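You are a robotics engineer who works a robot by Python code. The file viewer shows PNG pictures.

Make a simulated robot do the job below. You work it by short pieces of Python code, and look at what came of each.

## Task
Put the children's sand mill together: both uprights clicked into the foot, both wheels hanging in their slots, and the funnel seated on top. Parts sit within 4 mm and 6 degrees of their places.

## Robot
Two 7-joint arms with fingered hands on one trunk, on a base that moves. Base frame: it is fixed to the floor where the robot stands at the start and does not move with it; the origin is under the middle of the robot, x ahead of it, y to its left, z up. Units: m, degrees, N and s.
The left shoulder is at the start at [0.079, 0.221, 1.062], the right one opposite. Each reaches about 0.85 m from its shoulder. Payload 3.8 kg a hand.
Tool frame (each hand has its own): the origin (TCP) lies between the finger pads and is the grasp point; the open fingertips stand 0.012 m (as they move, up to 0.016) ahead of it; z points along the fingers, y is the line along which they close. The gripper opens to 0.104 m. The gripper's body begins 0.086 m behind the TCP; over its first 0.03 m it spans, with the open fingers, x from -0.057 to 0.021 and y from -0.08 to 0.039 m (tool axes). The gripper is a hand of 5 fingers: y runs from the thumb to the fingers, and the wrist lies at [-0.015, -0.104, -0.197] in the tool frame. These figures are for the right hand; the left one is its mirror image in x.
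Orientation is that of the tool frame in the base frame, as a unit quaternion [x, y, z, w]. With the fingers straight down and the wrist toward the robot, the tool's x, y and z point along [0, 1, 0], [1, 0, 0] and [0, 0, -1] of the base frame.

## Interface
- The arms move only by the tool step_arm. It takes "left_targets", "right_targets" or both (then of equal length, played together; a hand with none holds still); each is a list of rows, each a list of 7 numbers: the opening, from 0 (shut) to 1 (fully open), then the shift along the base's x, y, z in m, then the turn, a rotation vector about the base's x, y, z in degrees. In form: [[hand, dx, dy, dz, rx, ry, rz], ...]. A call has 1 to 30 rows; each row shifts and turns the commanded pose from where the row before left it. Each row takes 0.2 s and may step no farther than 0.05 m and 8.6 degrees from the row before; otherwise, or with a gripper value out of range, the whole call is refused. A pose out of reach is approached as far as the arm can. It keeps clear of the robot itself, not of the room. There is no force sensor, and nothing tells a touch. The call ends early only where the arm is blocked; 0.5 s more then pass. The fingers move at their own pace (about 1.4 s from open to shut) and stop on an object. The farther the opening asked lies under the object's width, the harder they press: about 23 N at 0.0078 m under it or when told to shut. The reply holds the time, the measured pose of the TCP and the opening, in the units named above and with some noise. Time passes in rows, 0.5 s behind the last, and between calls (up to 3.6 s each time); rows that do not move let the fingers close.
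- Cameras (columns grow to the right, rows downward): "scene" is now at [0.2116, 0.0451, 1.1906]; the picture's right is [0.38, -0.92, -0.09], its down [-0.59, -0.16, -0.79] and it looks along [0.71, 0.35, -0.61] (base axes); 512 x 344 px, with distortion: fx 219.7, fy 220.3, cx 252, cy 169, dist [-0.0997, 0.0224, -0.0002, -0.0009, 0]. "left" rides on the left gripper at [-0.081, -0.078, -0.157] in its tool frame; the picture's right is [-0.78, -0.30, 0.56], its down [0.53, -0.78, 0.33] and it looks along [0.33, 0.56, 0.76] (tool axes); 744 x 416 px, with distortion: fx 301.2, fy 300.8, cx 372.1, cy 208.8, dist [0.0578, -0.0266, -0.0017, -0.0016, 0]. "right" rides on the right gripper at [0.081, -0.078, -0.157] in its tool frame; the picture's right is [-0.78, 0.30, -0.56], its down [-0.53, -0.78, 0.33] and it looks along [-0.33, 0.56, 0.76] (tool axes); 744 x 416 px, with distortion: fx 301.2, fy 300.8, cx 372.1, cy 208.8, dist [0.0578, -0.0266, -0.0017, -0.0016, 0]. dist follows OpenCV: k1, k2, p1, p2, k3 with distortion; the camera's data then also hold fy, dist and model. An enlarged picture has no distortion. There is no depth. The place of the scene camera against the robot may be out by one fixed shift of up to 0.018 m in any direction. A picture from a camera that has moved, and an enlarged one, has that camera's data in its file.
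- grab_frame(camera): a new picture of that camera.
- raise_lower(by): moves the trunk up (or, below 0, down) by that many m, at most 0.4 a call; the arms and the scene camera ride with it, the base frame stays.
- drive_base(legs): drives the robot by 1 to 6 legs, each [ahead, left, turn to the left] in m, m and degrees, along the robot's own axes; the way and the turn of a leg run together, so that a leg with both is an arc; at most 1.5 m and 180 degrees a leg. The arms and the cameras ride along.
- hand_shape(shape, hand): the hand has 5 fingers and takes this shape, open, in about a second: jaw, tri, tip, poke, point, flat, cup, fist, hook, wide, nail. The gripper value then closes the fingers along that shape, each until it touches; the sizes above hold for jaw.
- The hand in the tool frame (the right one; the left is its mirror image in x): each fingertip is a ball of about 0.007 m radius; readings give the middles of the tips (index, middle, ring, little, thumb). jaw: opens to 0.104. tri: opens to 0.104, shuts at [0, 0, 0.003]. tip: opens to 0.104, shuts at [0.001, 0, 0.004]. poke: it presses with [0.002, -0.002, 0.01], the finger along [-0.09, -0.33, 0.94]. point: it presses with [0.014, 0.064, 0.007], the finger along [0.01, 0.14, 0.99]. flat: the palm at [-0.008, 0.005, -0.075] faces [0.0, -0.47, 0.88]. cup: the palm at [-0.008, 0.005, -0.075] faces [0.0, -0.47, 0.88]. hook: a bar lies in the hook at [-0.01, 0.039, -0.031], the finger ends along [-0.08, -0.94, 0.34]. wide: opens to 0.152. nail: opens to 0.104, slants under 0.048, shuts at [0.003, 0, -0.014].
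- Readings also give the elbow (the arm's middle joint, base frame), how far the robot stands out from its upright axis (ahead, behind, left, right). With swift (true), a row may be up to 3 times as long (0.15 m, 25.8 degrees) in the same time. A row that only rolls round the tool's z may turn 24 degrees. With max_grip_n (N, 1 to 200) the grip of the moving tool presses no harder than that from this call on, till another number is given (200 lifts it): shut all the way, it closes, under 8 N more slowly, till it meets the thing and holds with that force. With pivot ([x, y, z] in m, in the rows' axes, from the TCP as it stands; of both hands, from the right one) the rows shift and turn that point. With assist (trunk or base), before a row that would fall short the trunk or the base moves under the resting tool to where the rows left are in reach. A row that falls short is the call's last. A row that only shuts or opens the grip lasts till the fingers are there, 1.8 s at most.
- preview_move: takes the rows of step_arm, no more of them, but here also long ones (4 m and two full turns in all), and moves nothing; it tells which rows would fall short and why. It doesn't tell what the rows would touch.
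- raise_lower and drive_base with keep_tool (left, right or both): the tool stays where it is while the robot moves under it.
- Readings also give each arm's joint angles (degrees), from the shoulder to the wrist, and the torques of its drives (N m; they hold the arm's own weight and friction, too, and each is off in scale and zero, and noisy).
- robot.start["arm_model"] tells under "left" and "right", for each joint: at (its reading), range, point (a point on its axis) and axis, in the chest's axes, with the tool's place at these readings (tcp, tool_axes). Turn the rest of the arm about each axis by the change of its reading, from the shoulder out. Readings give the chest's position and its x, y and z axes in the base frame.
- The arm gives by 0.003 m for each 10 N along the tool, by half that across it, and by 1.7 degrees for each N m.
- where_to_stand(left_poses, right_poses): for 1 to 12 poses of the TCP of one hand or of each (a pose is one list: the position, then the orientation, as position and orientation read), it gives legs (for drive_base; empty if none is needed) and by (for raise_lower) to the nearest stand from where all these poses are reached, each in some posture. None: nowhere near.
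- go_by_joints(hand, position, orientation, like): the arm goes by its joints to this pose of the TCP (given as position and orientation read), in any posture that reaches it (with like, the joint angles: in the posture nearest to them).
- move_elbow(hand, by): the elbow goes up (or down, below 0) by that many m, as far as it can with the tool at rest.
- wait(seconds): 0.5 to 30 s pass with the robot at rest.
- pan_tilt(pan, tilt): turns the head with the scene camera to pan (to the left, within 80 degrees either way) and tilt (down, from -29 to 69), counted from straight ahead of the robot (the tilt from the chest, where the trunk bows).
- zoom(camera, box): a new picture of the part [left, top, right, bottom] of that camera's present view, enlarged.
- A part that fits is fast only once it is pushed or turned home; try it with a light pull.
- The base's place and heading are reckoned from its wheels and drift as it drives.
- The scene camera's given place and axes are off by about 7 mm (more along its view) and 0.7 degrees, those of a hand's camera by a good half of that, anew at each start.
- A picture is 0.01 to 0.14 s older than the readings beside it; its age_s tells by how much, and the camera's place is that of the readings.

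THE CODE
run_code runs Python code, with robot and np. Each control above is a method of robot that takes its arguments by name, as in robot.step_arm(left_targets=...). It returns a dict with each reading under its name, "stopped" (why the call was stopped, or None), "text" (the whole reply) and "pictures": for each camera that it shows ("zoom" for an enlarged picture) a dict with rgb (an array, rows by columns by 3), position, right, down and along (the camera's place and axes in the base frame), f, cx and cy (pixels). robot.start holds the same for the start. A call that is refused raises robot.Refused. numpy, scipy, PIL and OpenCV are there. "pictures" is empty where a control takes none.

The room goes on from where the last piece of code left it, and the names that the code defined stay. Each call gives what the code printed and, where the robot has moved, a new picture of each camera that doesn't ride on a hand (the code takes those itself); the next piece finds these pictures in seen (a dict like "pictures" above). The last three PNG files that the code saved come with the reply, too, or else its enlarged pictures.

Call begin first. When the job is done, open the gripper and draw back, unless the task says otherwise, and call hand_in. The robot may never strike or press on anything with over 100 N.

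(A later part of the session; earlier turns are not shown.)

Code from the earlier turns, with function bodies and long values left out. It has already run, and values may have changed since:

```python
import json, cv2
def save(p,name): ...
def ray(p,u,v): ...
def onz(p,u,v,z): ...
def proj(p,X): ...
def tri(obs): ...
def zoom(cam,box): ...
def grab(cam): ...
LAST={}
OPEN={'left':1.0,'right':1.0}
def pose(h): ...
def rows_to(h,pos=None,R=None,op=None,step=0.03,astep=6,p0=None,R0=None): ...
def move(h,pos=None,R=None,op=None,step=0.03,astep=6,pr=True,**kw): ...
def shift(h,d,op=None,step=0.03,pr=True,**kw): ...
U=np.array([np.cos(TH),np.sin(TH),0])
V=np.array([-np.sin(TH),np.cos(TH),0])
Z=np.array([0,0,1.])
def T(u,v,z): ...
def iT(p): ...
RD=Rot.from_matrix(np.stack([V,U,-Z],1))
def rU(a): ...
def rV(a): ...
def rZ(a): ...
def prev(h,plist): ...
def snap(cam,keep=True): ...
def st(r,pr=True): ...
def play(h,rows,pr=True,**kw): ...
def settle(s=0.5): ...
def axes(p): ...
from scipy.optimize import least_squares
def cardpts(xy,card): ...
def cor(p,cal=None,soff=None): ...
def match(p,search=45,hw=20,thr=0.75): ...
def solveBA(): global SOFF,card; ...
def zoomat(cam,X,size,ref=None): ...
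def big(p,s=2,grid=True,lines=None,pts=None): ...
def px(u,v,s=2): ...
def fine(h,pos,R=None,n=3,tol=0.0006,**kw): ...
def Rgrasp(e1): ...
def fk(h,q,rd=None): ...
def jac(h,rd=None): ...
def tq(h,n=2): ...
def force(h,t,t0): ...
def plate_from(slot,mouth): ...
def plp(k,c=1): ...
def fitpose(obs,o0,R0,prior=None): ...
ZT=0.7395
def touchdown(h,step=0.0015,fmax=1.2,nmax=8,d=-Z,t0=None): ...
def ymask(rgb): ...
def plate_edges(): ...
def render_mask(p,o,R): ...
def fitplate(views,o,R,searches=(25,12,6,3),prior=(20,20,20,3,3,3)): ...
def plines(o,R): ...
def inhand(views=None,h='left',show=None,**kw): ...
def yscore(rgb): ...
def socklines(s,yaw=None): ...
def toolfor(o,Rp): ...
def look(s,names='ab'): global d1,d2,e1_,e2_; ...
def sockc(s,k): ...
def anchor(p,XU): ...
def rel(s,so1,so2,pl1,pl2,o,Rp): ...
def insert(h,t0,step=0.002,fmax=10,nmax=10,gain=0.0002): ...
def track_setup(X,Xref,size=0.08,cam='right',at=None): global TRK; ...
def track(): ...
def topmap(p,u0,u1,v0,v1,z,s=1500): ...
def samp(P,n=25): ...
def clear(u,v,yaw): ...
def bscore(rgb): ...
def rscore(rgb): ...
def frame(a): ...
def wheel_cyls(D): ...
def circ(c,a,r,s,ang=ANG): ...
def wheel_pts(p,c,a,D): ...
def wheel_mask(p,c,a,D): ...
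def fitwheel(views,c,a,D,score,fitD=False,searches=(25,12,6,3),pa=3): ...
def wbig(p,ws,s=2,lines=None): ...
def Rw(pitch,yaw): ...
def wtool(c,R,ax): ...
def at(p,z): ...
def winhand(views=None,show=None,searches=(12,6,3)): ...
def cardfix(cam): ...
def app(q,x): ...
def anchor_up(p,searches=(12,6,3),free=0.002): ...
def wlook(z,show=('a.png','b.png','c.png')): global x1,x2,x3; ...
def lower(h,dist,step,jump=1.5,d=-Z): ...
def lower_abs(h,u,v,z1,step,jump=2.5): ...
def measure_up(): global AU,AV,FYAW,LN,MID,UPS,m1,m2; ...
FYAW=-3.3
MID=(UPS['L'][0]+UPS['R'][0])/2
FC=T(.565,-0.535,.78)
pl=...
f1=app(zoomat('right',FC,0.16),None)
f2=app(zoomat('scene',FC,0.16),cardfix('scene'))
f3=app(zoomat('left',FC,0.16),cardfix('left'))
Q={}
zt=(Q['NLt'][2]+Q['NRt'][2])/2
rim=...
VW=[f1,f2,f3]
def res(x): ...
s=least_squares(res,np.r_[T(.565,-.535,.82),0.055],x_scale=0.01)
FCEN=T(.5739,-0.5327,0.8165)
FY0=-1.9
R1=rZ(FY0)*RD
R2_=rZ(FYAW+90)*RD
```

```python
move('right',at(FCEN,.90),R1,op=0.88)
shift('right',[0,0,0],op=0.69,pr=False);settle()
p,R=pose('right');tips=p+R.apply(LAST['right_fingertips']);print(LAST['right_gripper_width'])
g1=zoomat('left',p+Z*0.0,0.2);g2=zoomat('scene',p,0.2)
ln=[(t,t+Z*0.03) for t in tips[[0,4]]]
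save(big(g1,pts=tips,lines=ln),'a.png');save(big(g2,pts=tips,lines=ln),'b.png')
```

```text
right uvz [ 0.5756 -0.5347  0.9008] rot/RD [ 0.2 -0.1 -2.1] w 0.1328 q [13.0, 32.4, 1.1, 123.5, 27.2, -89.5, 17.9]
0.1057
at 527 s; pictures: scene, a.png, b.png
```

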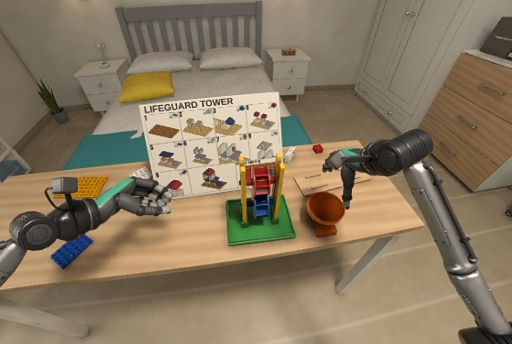

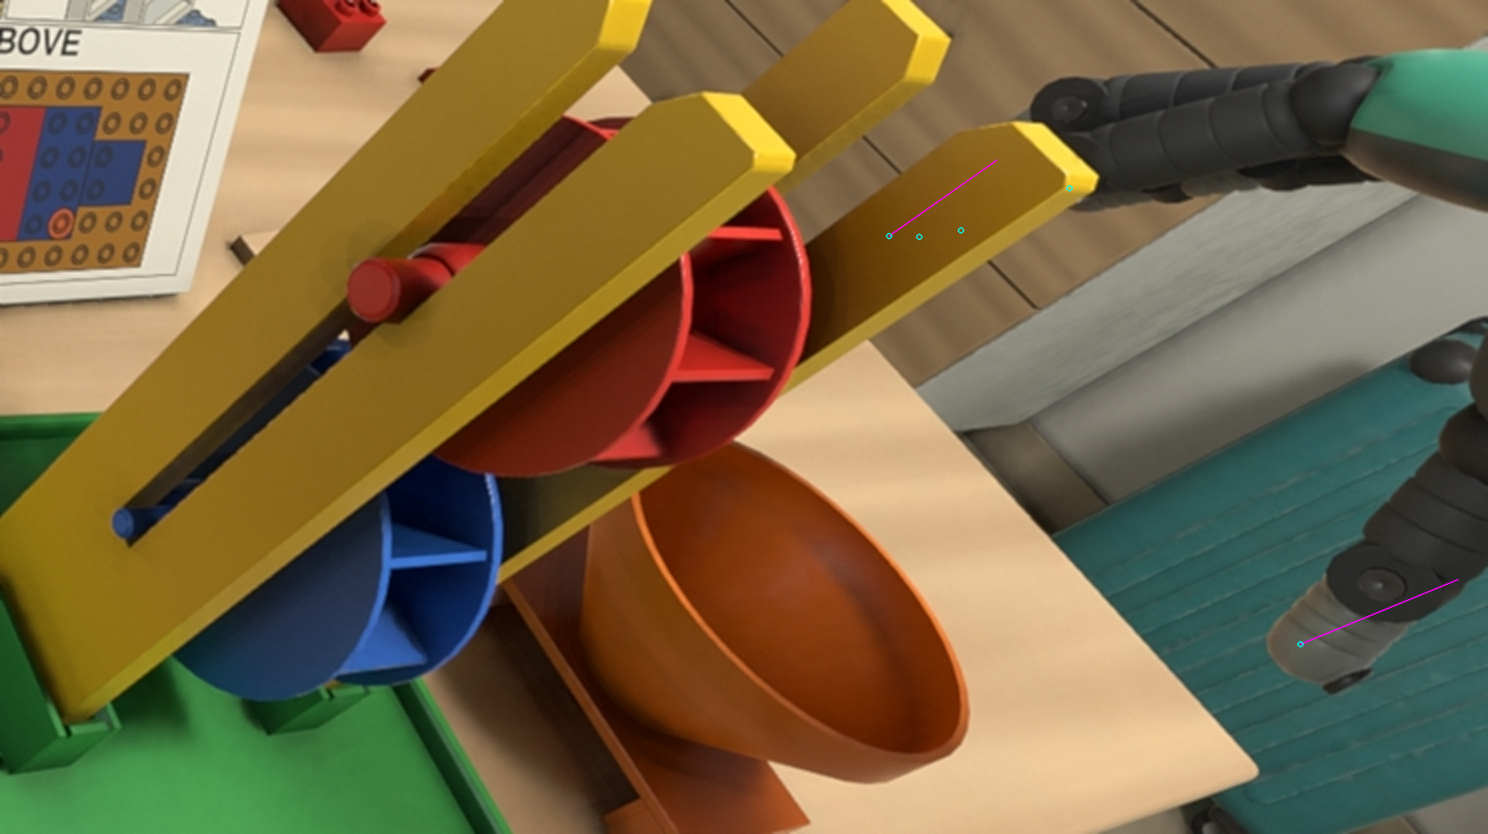

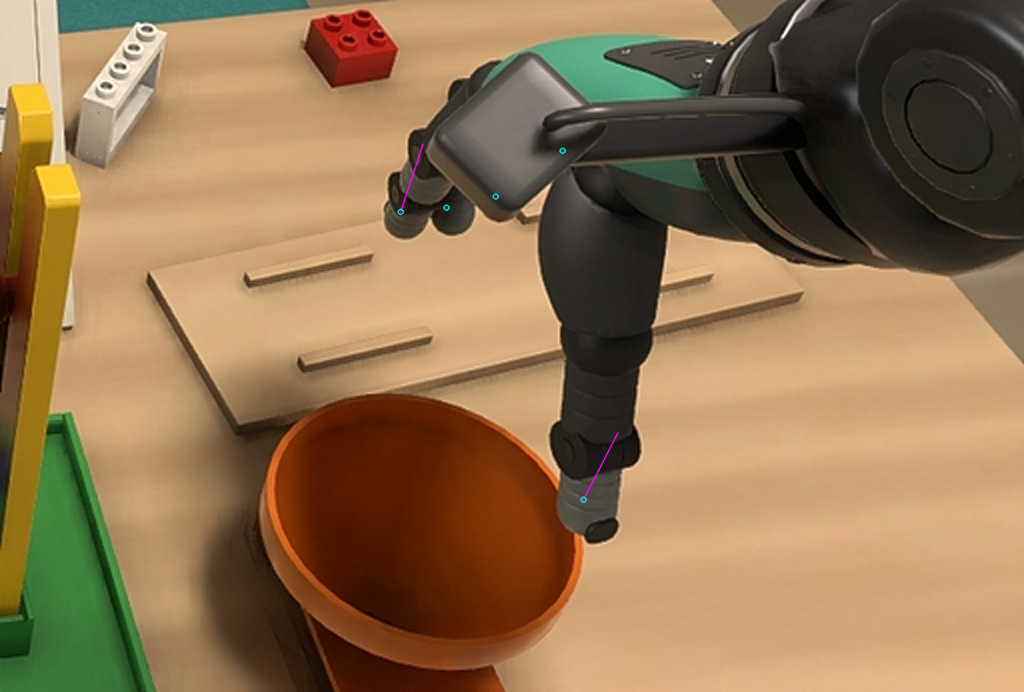

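```python
shift('right',[0,0,0],op=0.82,pr=False)
pg=at(FCEN,0.8118)+R1.apply([0.0015,0,0]);g=iT(pg)
move('right',at(pg,0.835),R1,step=0.02);fine('right',at(pg,0.835),R1,n=2,tol=0.0012)
ok=lower_abs('right',g[0],g[1],g[2],0.008)
t0=tq('right')
shift('right',[0,0,0],op=0.73,pr=False)
shift('right',[0,0,0],op=0.0,pr=False,max_grip_n=10);t=tq('right',1)
print(LAST['right_gripper_width'],force('right',t,t0).round(1),np.round(np.array(LAST['right_fingertips'])*1000,1).tolist())
p,R=pose('right');g1=zoomat('left',p-Z*0.02,0.16);g2=zoomat('scene',p-Z*0.02,0.16);g3=zoomat('right',p,0.18)
save(big(g1),'a.png');save(big(g2),'b.png');save(big(g3),'c.png')
```

```text
right uvz [ 0.5728 -0.5282  0.8339] rot/RD [-0.3  0.4 -2. ] w 0.1234 q [6.5, 30.5, -1.7, 119.6, 22.1, -79.4, 17.6]
  !! pos err [-0.0027  0.0017 -0.0011]
  fine right [ 0.5742 -0.5309  0.8348] err mm [ 0.3  0.3 -0.2] [ 0.1  -0.21  0.04] w 0.1234
    [ 0.5741 -0.5308  0.8269] dF [-0.1  0.1  0. ] F [-0.1  0.1  0. ]
    [ 0.5745 -0.5319  0.8201] dF [ 0.5  0.1 -0.8] F [ 0.4  0.1 -0.8]
    [ 0.5731 -0.5316  0.8106] dF [-0.3 -0.1  0.7] F [ 0.2  0.  -0.1]
0.1025 [0.4 0.4 1.5] [[6.2, 58.1, 3.4], [-11.6, 53.9, 4.1], [-27.8, 51.6, -0.3], [-43.4, 50.9, -15.9], [0.2, -59.2, 2.2]]
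at 541 s; pictures: scene, a.png, b.png, c.png
```

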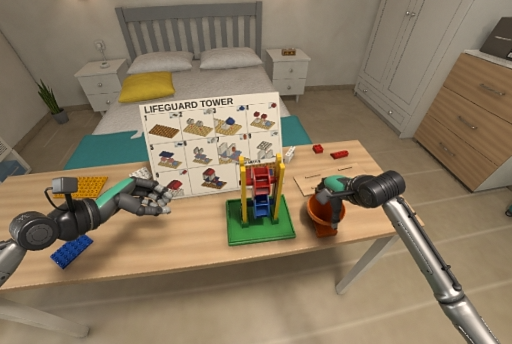

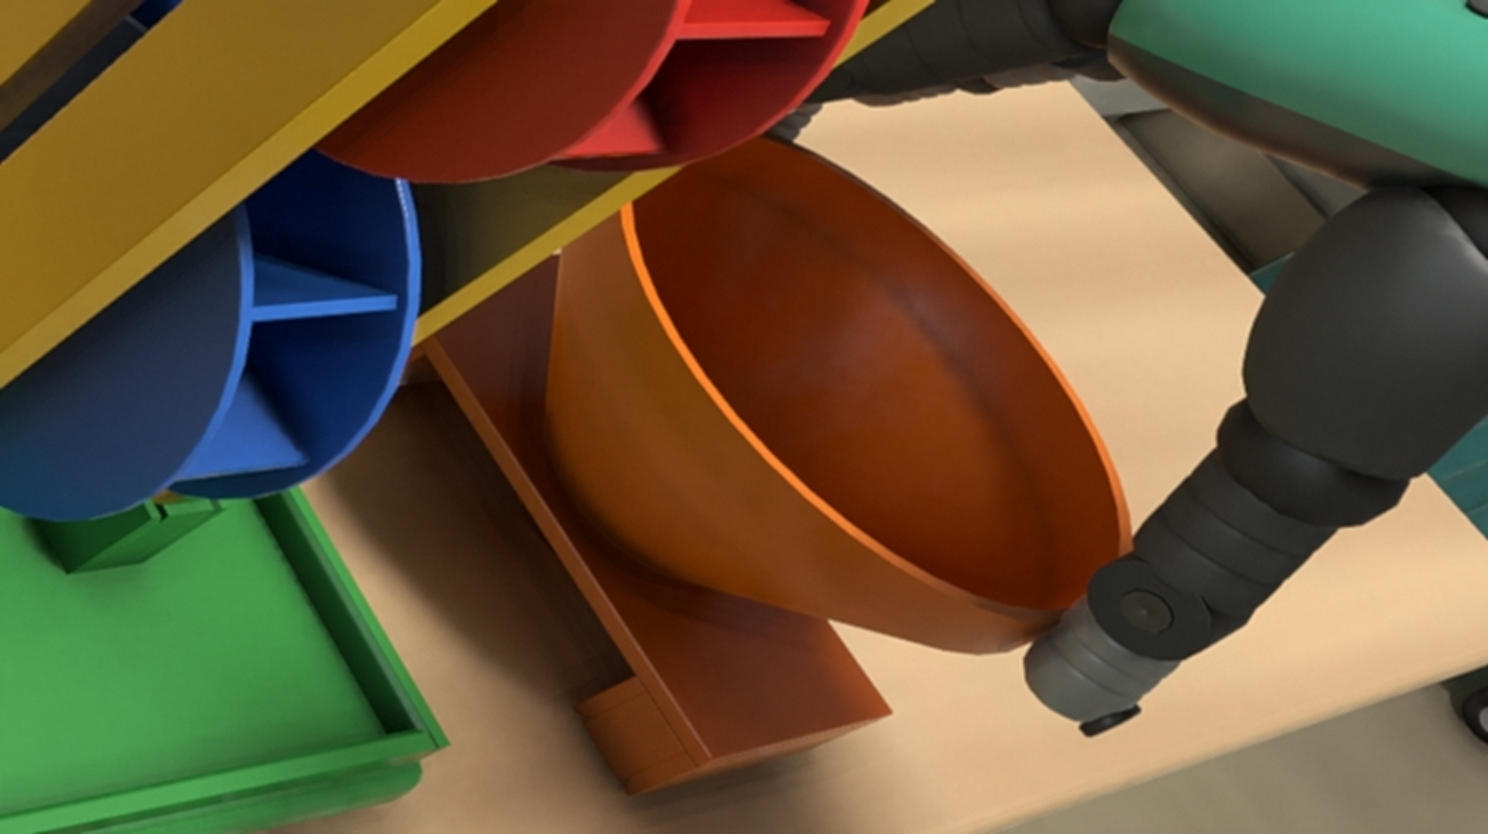

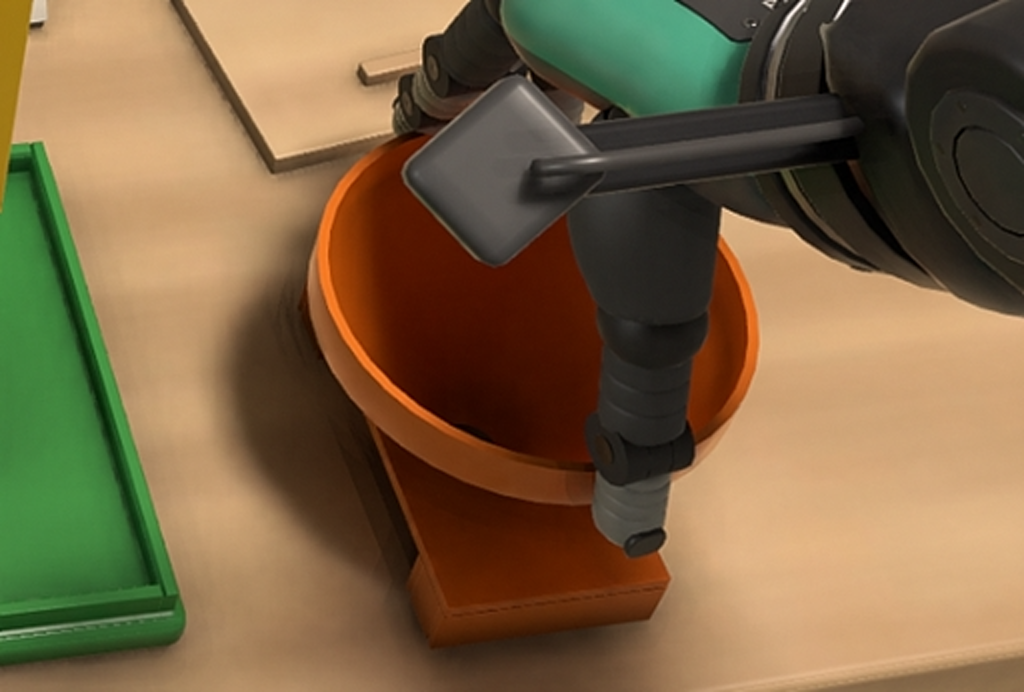

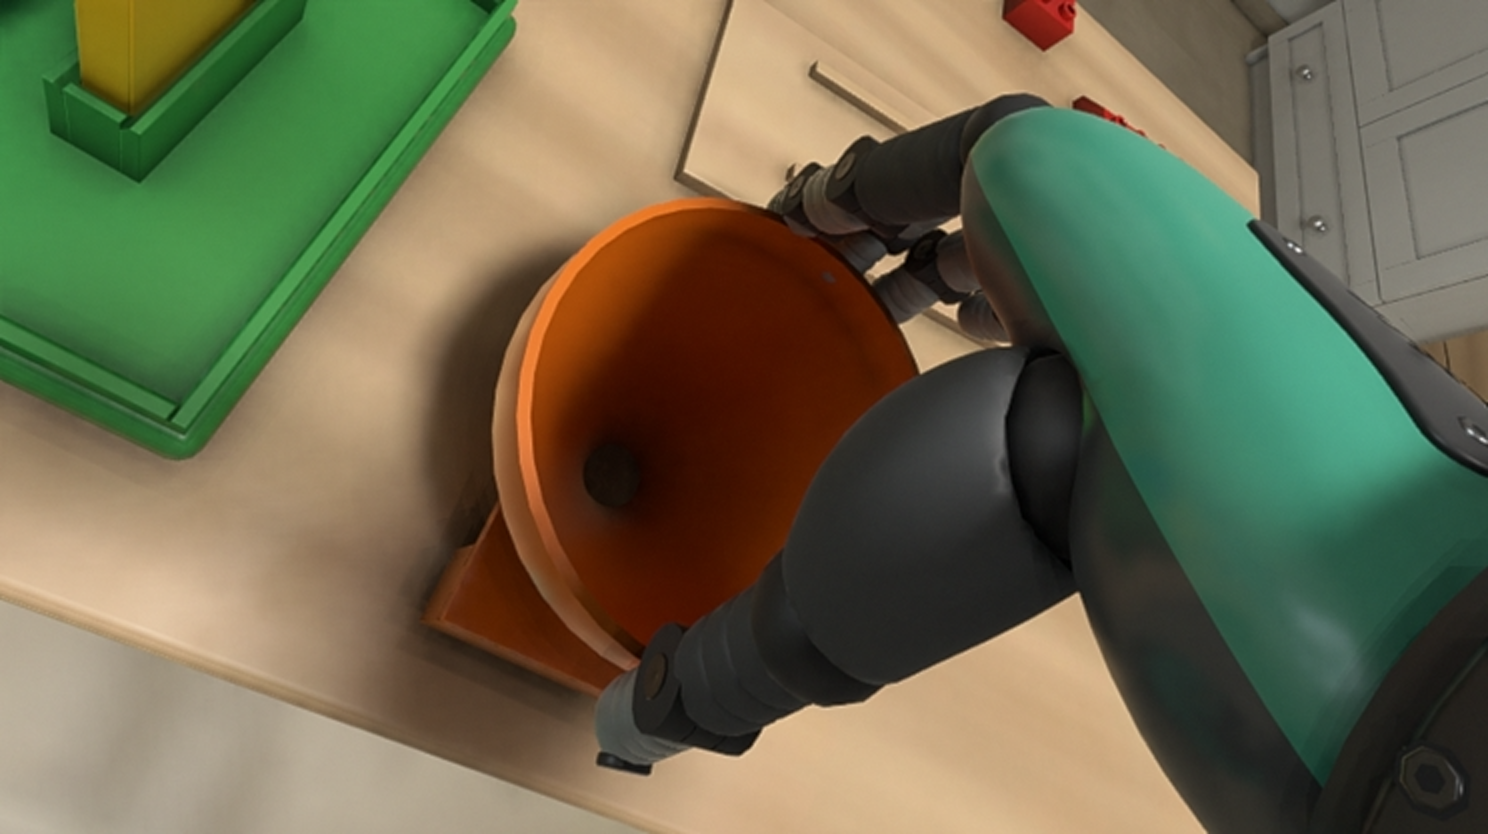

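```python
pr_=snap('right',False);p,R=pose('right')
uv=proj(cor(pr_),p)[0];BOX=[int(uv[0]-230),int(uv[1]-130),int(uv[0]+230),int(uv[1]+128)]
if BOX[3]>416: BOX[1]-=BOX[3]-416;BOX[3]=416
def oscore(rgb):
    f=rgb.astype(np.float32)+1
    hue=f[...,1]/f[...,0]
    return np.clip(((f[...,0]-f[...,2])/(f[...,0]+6)-0.5)/0.2,0,1)*((hue>0.2)&(hue<0.63))
def fz(): return zoom('right',BOX)['rgb']
im0=fz();shift('right',Z*0.008,step=0.003);ims=[im0]
for i in range(4):
    im=fz();ims.append(im);m=oscore(im);ys,xs=np.nonzero(m>0.5);print(LAST['time_s'],LAST['right_gripper_width'],len(xs),xs.mean().round(2),ys.mean().round(2))
    if i<3: settle(2.5)
save(np.vstack([np.hstack([ims[0],ims[1]]),np.hstack([ims[4],cv2.absdiff(ims[1],ims[4])*3])]),'a.png')
g1=zoomat('left',p-Z*0.02,0.16);save(big(g1),'b.png')
```

```text
right uvz [ 0.5742 -0.5319  0.8199] rot/RD [ 0.  -0.4 -1.9] w 0.0989 q [4.6, 30.2, -1.2, 118.1, 22.0, -75.8, 16.8]
541.8 0.0989 42653 327.72 217.34
544.2 0.1003 42391 328.85 217.54
546.8 0.101 42765 327.34 216.76
549.2 0.0961 43800 328.81 219.62
at 549 s; pictures: scene, a.png, b.png
```

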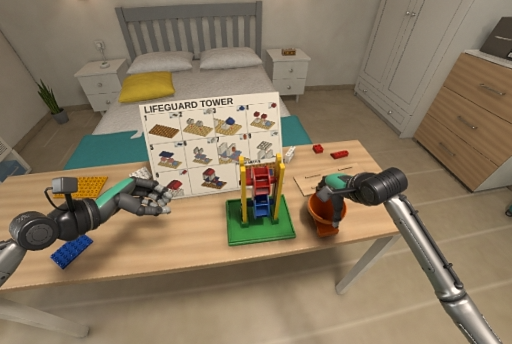

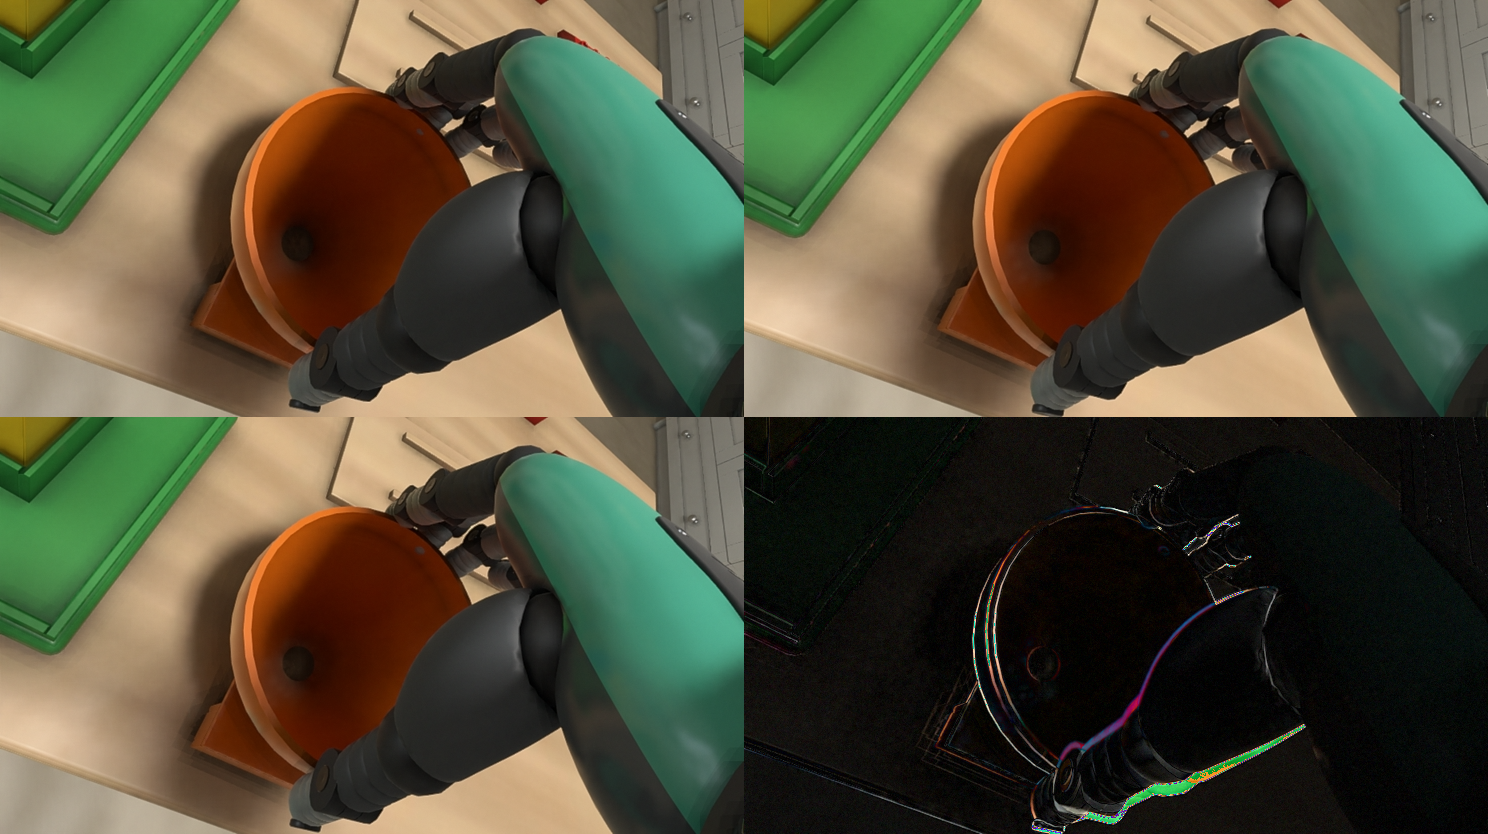

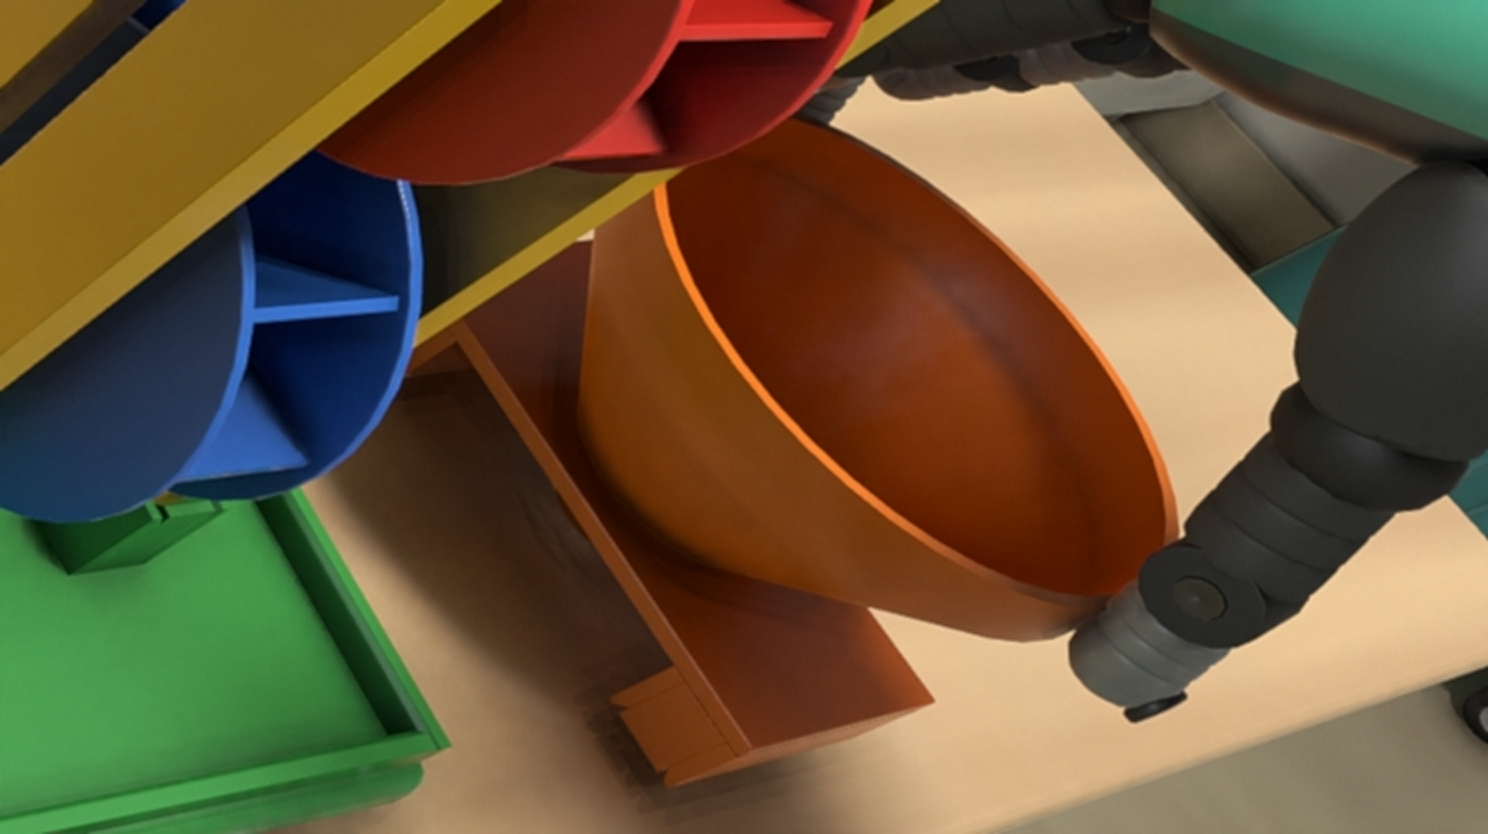

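```python
ims=[]
for i in range(8):
    settle(1.3);im=fz();ims.append(im)
    print(LAST['time_s'],LAST['right_gripper_width'],np.round(np.array(LAST['right_fingertips'])[[0,1,2,4]]*1000,1).tolist())
save(np.vstack([np.hstack([im0,ims[0]]),np.hstack([ims[-1],cv2.absdiff(ims[0],ims[-1])*3])]),'a.png')
g1=zoomat('left',p-Z*0.02,0.16);save(big(g1),'b.png')
```

```text
550.5 0.098 [[5.6, 57.1, 3.1], [-10.9, 54.8, 3.8], [-26.9, 51.5, 1.2], [-0.8, -60.2, 0.3]]
551.9 0.1003 [[6.2, 58.4, 3.5], [-10.9, 54.8, 3.8], [-26.9, 51.5, 1.2], [-0.1, -59.8, 0.8]]
553.1 0.1004 [[5.8, 57.3, 3.1], [-10.8, 54.9, 3.7], [-26.9, 51.5, 1.2], [-0.1, -59.8, 0.8]]
554.5 0.0994 [[6.1, 58.2, 3.3], [-10.8, 54.9, 3.7], [-26.9, 51.5, 1.2], [-0.1, -59.8, 0.8]]
555.8 0.0994 [[6.1, 58.2, 3.3], [-10.8, 54.9, 3.7], [-26.9, 51.5, 1.2], [-0.1, -59.8, 0.8]]
557.0 0.0994 [[6.1, 58.2, 3.3], [-10.8, 54.9, 3.7], [-26.9, 51.5, 1.2], [-0.1, -59.8, 0.8]]
558.4 0.0998 [[6.1, 58.2, 3.3], [-11.1, 53.9, 5.4], [-28.4, 50.5, 1.0], [0.6, -59.9, 1.3]]
559.6 0.0999 [[6.1, 58.2, 3.3], [-11.1, 53.9, 5.4], [-27.1, 51.1, 1.0], [0.5, -60.3, 0.6]]
at 560 s; pictures: scene, a.png, b.png
```

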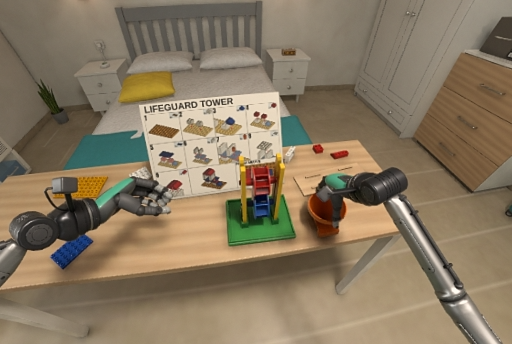

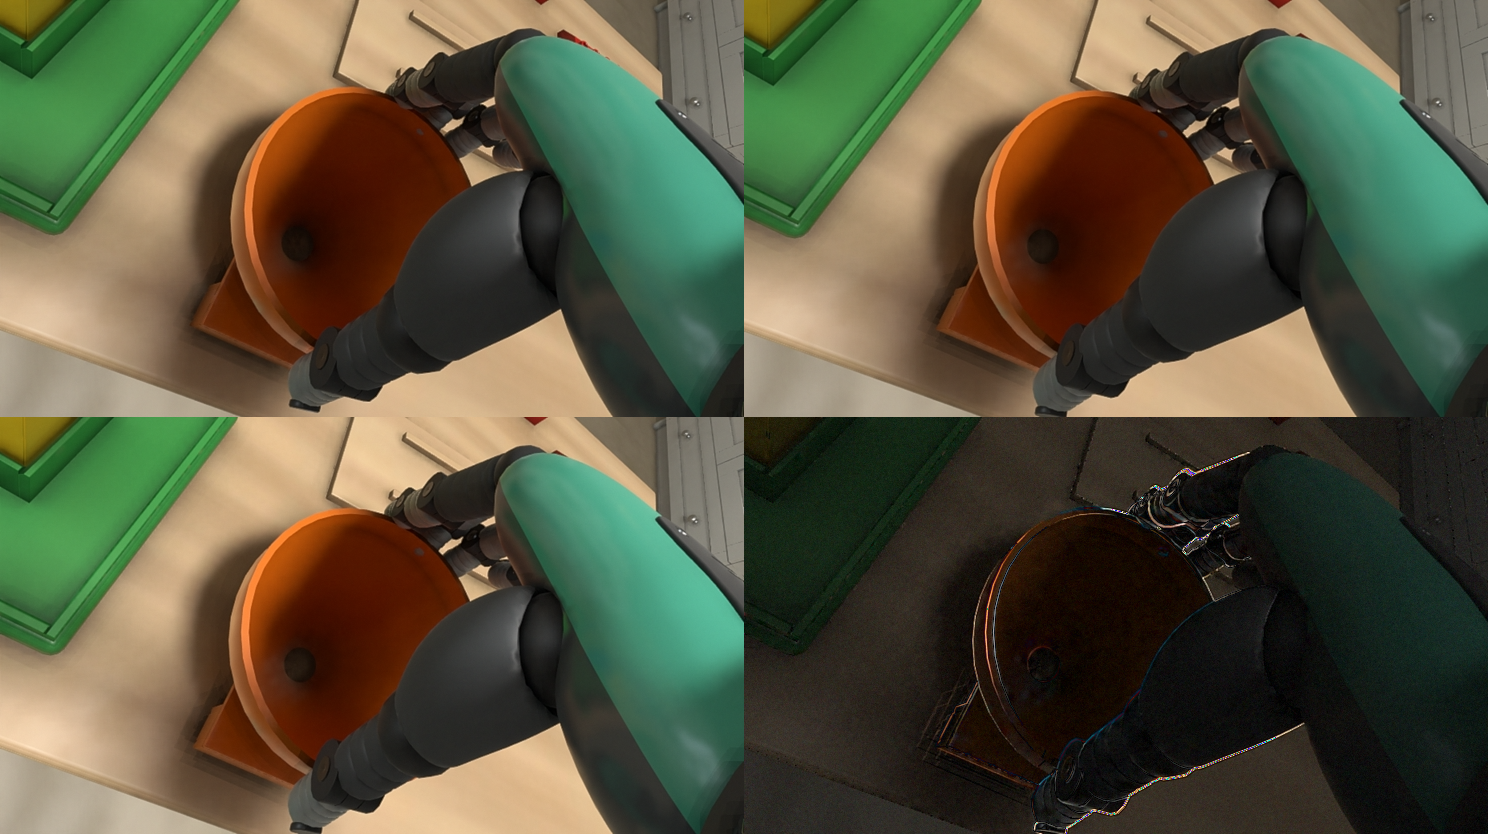

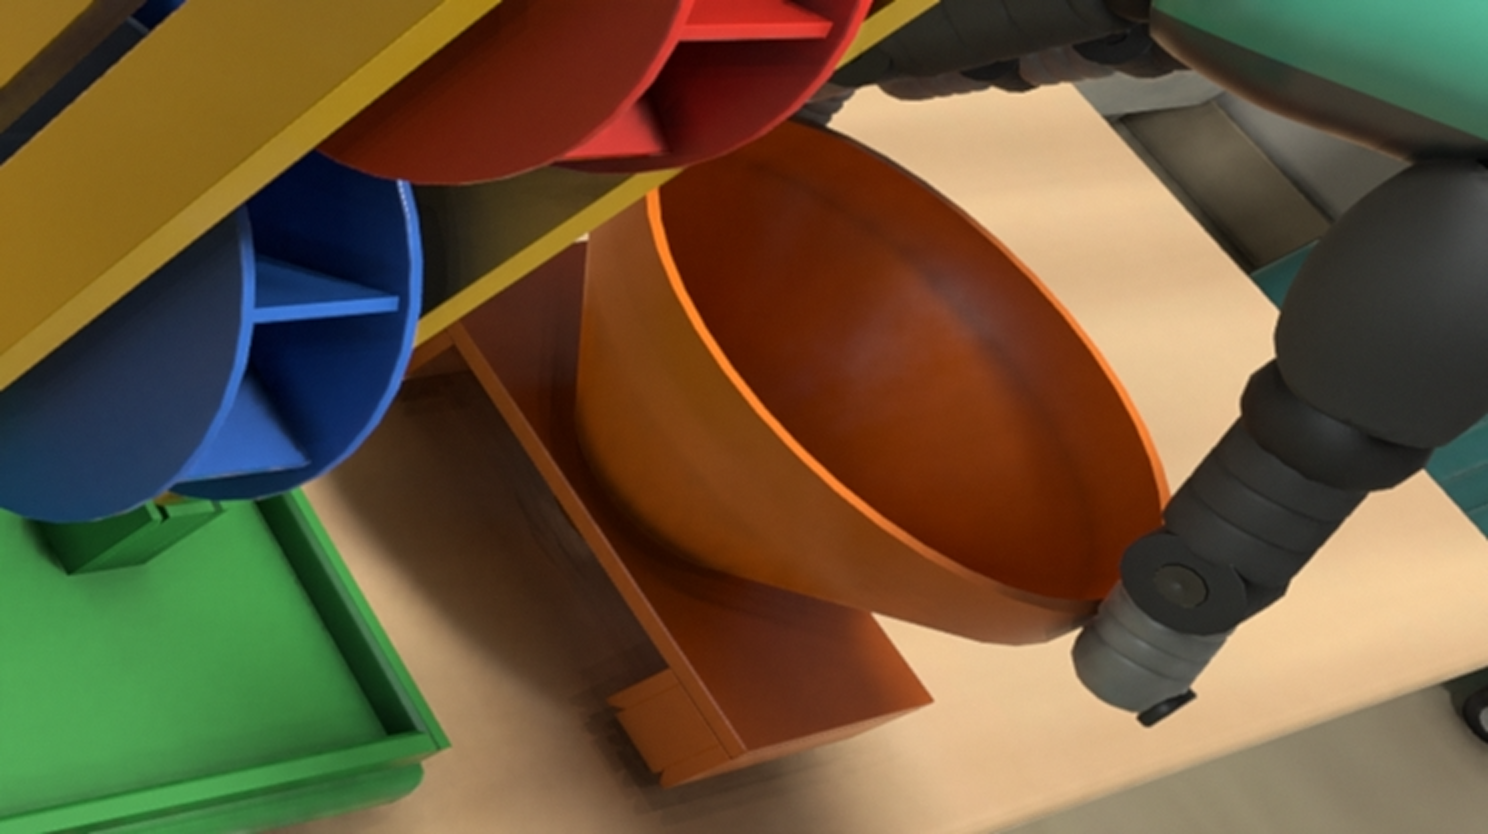

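```python
shift('right',-Z*0.0065,step=0.003)
shift('right',[0,0,0],op=0.8,pr=False,max_grip_n=30);settle()
move('right',pg,R1,step=0.004);fine('right',pg,R1,n=1,tol=0.0012)
shift('right',[0,0,0],op=0.72,pr=False);t0=tq('right')
shift('right',[0,0,0],op=0.652,pr=False,max_grip_n=200);t=tq('right',1)
print(LAST['right_gripper_width'],force('right',t,t0).round(1),np.round(np.array(LAST['right_fingertips'])*1000,1).tolist())
im0=fz();shift('right',Z*0.008,step=0.003)
ims=[];gs=[]
for i in range(7):
    im=fz();ims.append(im)
    if i in(0,6): gs.append(zoomat('left',p-Z*0.02,0.16)['rgb'])
    print(LAST['time_s'],LAST['right_gripper_width'],np.round(np.array(LAST['right_fingertips'])[[0,1,2,4]]*1000,1).tolist())
    if i<6: settle(1.5)
save(np.vstack([np.hstack([im0,ims[0]]),np.hstack([ims[-1],cv2.absdiff(ims[0],ims[-1])*3])]),'a.png')
save(np.vstack([np.hstack(gs),np.hstack([cv2.absdiff(*gs)*3]*2)]),'b.png')
```

```text
right uvz [ 0.5742 -0.5327  0.8136] rot/RD [ 0.2 -0.3 -1.9] w 0.0999 q [4.3, 30.0, -1.4, 117.3, 21.7, -74.7, 16.7]
  right uvz [ 0.573  -0.5311  0.8122] rot/RD [ 0.2  0.2 -2. ] w 0.116 q [4.5, 29.9, -1.8, 117.2, 21.6, -75.2, 16.8]
  fine right [ 0.5746 -0.5302  0.8122] err mm [0.7 1.  0.4] [ 0.16  0.2  -0.11] w 0.116
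0.0998 [-0.7 -0.6  2.7] [[5.8, 55.1, 3.5], [-10.5, 55.2, 4.5], [-27.2, 51.1, 0.2], [-41.8, 46.3, -14.6], [0.3, -59.3, 1.3]]
  right uvz [ 0.5741 -0.5287  0.8211] rot/RD [ 0.2  0.1 -1.9] w 0.0934 q [5.3, 30.0, -1.8, 117.9, 21.9, -76.6, 17.1]
568.8 0.0934 [[5.7, 55.3, 2.9], [-10.9, 55.6, 4.5], [-27.2, 51.1, 0.2], [0.3, -59.3, 1.3]]
570.3 0.0994 [[5.7, 55.3, 2.9], [-10.9, 55.6, 4.5], [-27.2, 51.1, 0.2], [0.3, -59.3, 1.3]]
571.8 0.0994 [[5.7, 55.3, 2.9], [-10.9, 55.6, 4.5], [-27.2, 51.1, 0.2], [0.3, -59.3, 1.3]]
573.3 0.0994 [[5.7, 55.3, 2.9], [-10.9, 55.6, 4.5], [-27.2, 51.1, 0.2], [0.3, -59.3, 1.3]]
574.8 0.0994 [[5.7, 55.3, 2.9], [-10.9, 55.6, 4.5], [-27.2, 51.1, 0.2], [0.3, -59.3, 1.3]]
576.3 0.0994 [[5.7, 55.3, 2.9], [-10.9, 55.6, 4.5], [-27.2, 51.1, 0.2], [0.3, -59.3, 1.3]]
577.8 0.0994 [[5.7, 55.3, 2.9], [-10.9, 55.6, 4.5], [-27.2, 51.1, 0.2], [0.3, -59.3, 1.3]]
at 578 s; pictures: scene, a.png, b.png
```

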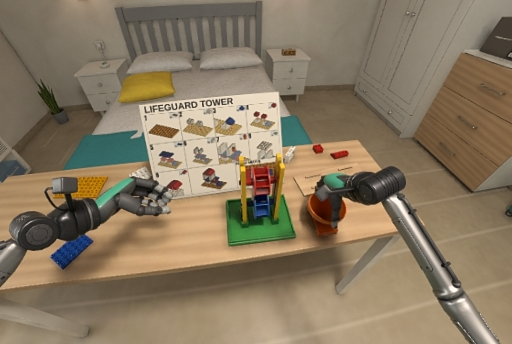

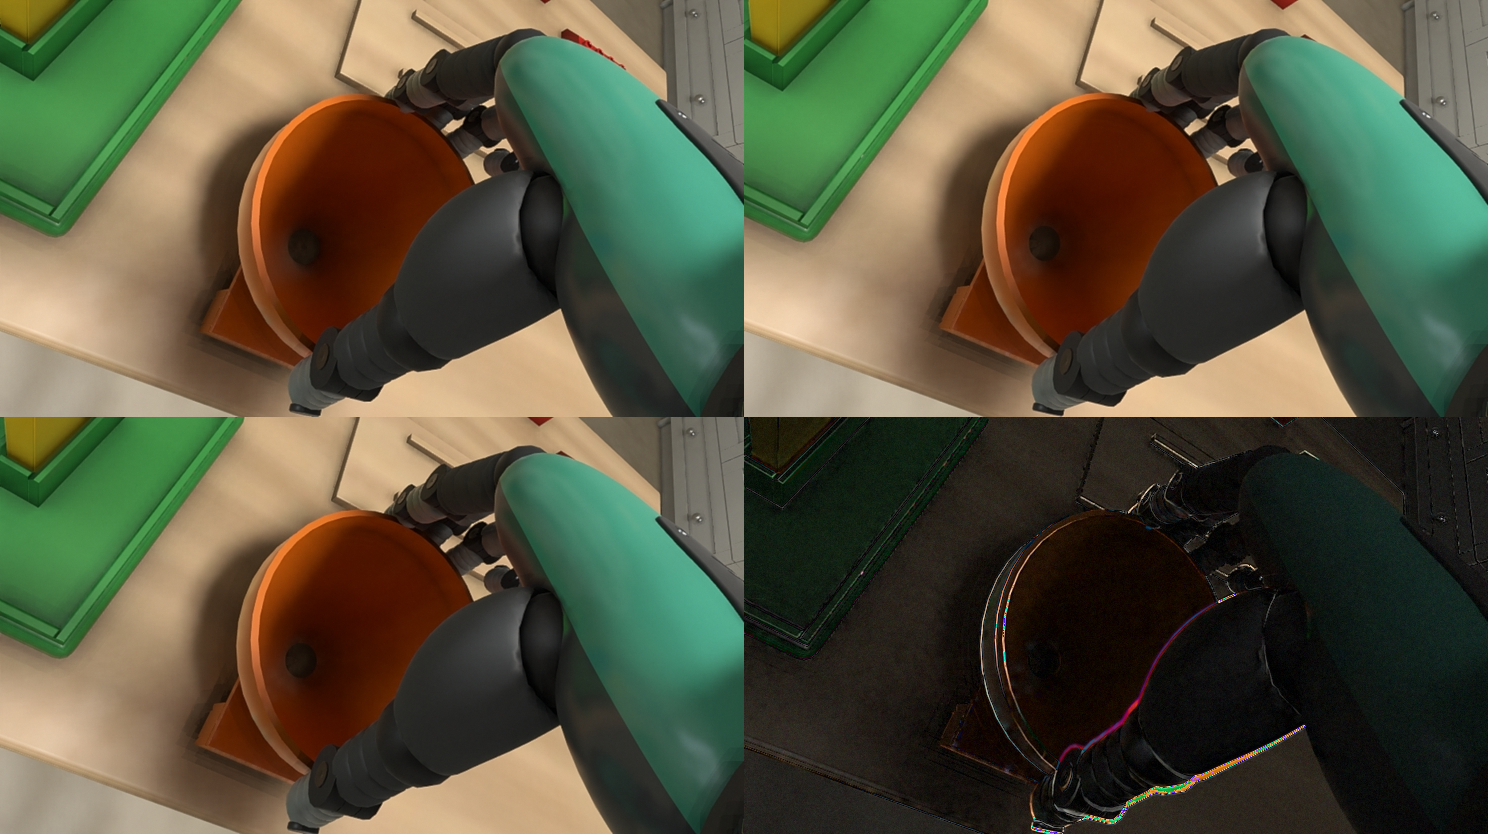

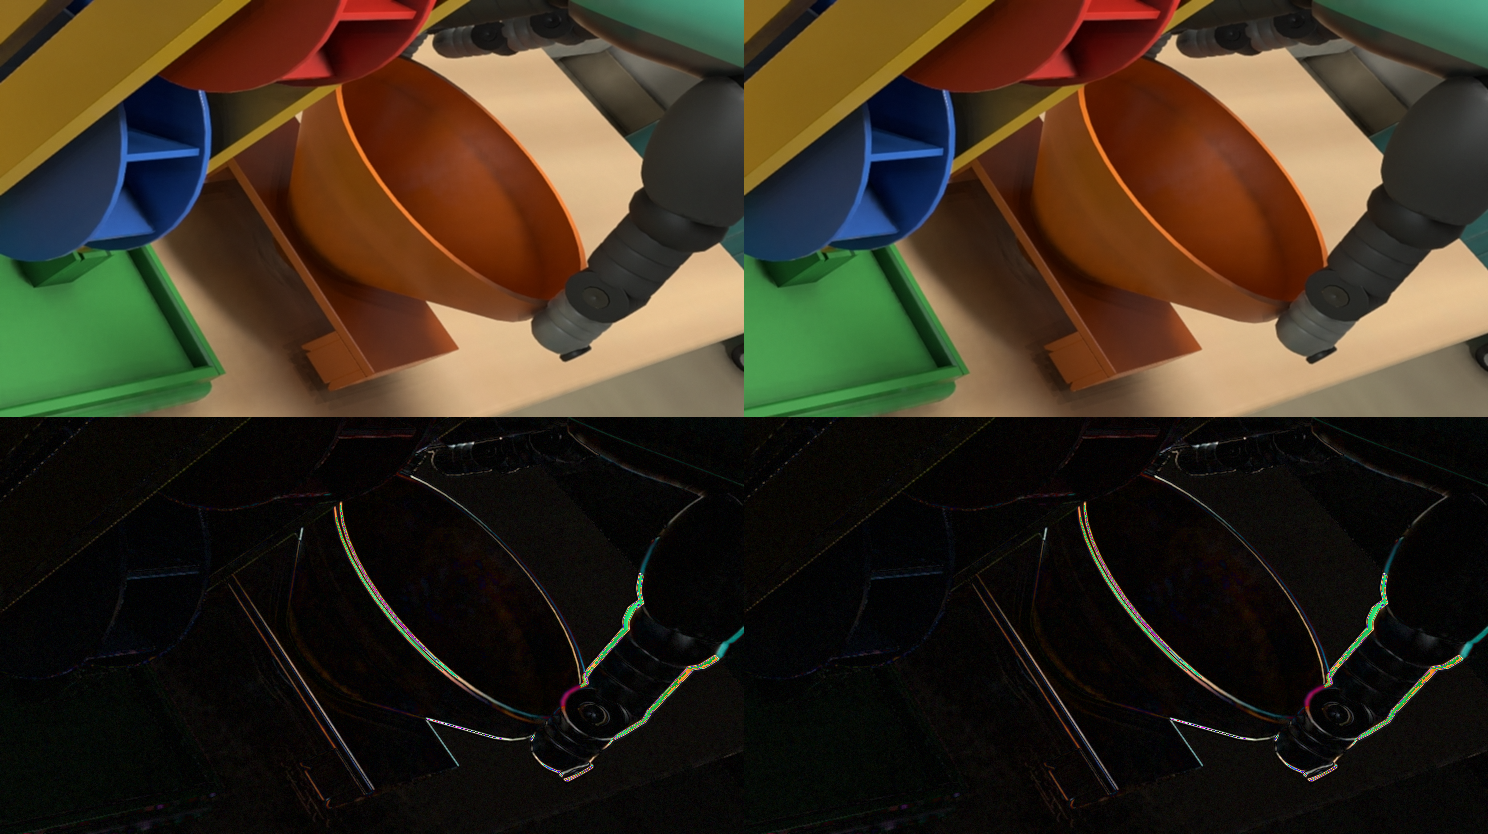

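```python
def rimpos(im):
    m=oscore(im);g=cv2.cvtColor(im,cv2.COLOR_RGB2GRAY).astype(np.float32)
    def sh(y0,y1,x0,x1):
        t=cv2.cvtColor(REF,cv2.COLOR_RGB2GRAY).astype(np.float32)[y0:y1,x0:x1]
        r=cv2.matchTemplate(g[y0-12:y1+12,x0-12:x1+12],t,cv2.TM_CCOEFF_NORMED);_,mx,_,(j,k)=cv2.minMaxLoc(r)
        j=min(max(j,1),23);k=min(max(k,1),23)
        return np.round([j-12+0.5*(r[k,j-1]-r[k,j+1])/(r[k,j-1]-2*r[k,j]+r[k,j+1]),k-12+0.5*(r[k-1,j]-r[k+1,j])/(r[k-1,j]-2*r[k,j]+r[k+1,j])],2)
    return sh(200,290,242,268),sh(224,264,282,322),sh(100,125,290,350)
REF=ims[1]
for im in ims: print(rimpos(im))
shift('right',Z*0.015+U*0.015-V*0.01,step=0.008,pr=False);print(LAST['right_gripper_width'],rimpos(fz()))
move('right',None,rZ(45)*RD,astep=5);print(LAST['right_gripper_width'],rimpos(fz()));settle(1);print(LAST['right_gripper_width'],rimpos(fz()))
p,R=pose('right');g1=zoomat('left',p-Z*0.02,0.16);save(big(g1),'b.png');save(np.hstack([REF,fz()]),'a.png')
```

```text
(array([1.76, 1.5 ], dtype=float32), array([-0.44,  0.13], dtype=float32), array([ 0.91, -0.05], dtype=float32))
(array([ 0.01, -0.01], dtype=float32), array([-0.03,  0.01], dtype=float32), array([0.01, 0.02], dtype=float32))
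(array([0.01, 0.  ], dtype=float32), array([-0.03,  0.02], dtype=float32), array([0.02, 0.02], dtype=float32))
(array([ 0.01, -0.01], dtype=float32), array([-0.04,  0.03], dtype=float32), array([0.01, 0.02], dtype=float32))
(array([ 0.01, -0.01], dtype=float32), array([-0.03,  0.04], dtype=float32), array([0.01, 0.02], dtype=float32))
(array([ 0.01, -0.01], dtype=float32), array([-0.05,  0.  ], dtype=float32), array([0.02, 0.02], dtype=float32))
(array([ 0.01, -0.01], dtype=float32), array([-0.04,  0.01], dtype=float32), array([0.01, 0.02], dtype=float32))
0.0994 (array([-0.03, -0.03], dtype=float32), array([0.7 , 0.27], dtype=float32), array([-1.33,  0.86], dtype=float32))
  right uvz [ 0.5904 -0.5405  0.8348] rot/RD [ 0.1 -0.2 44.9] w 0.0993 q [16.3, 41.1, -2.4, 101.2, 64.5, -75.7, -35.2]
0.0993 (array([-0.12,  0.48], dtype=float32), array([  3.94, -12.82], dtype=float32), array([-1.26, -0.17], dtype=float32))
0.0993 (array([-0.12,  0.48], dtype=float32), array([  3.95, -12.5 ], dtype=float32), array([-1.23, -0.17], dtype=float32))
at 582 s; pictures: scene, b.png, a.png
```

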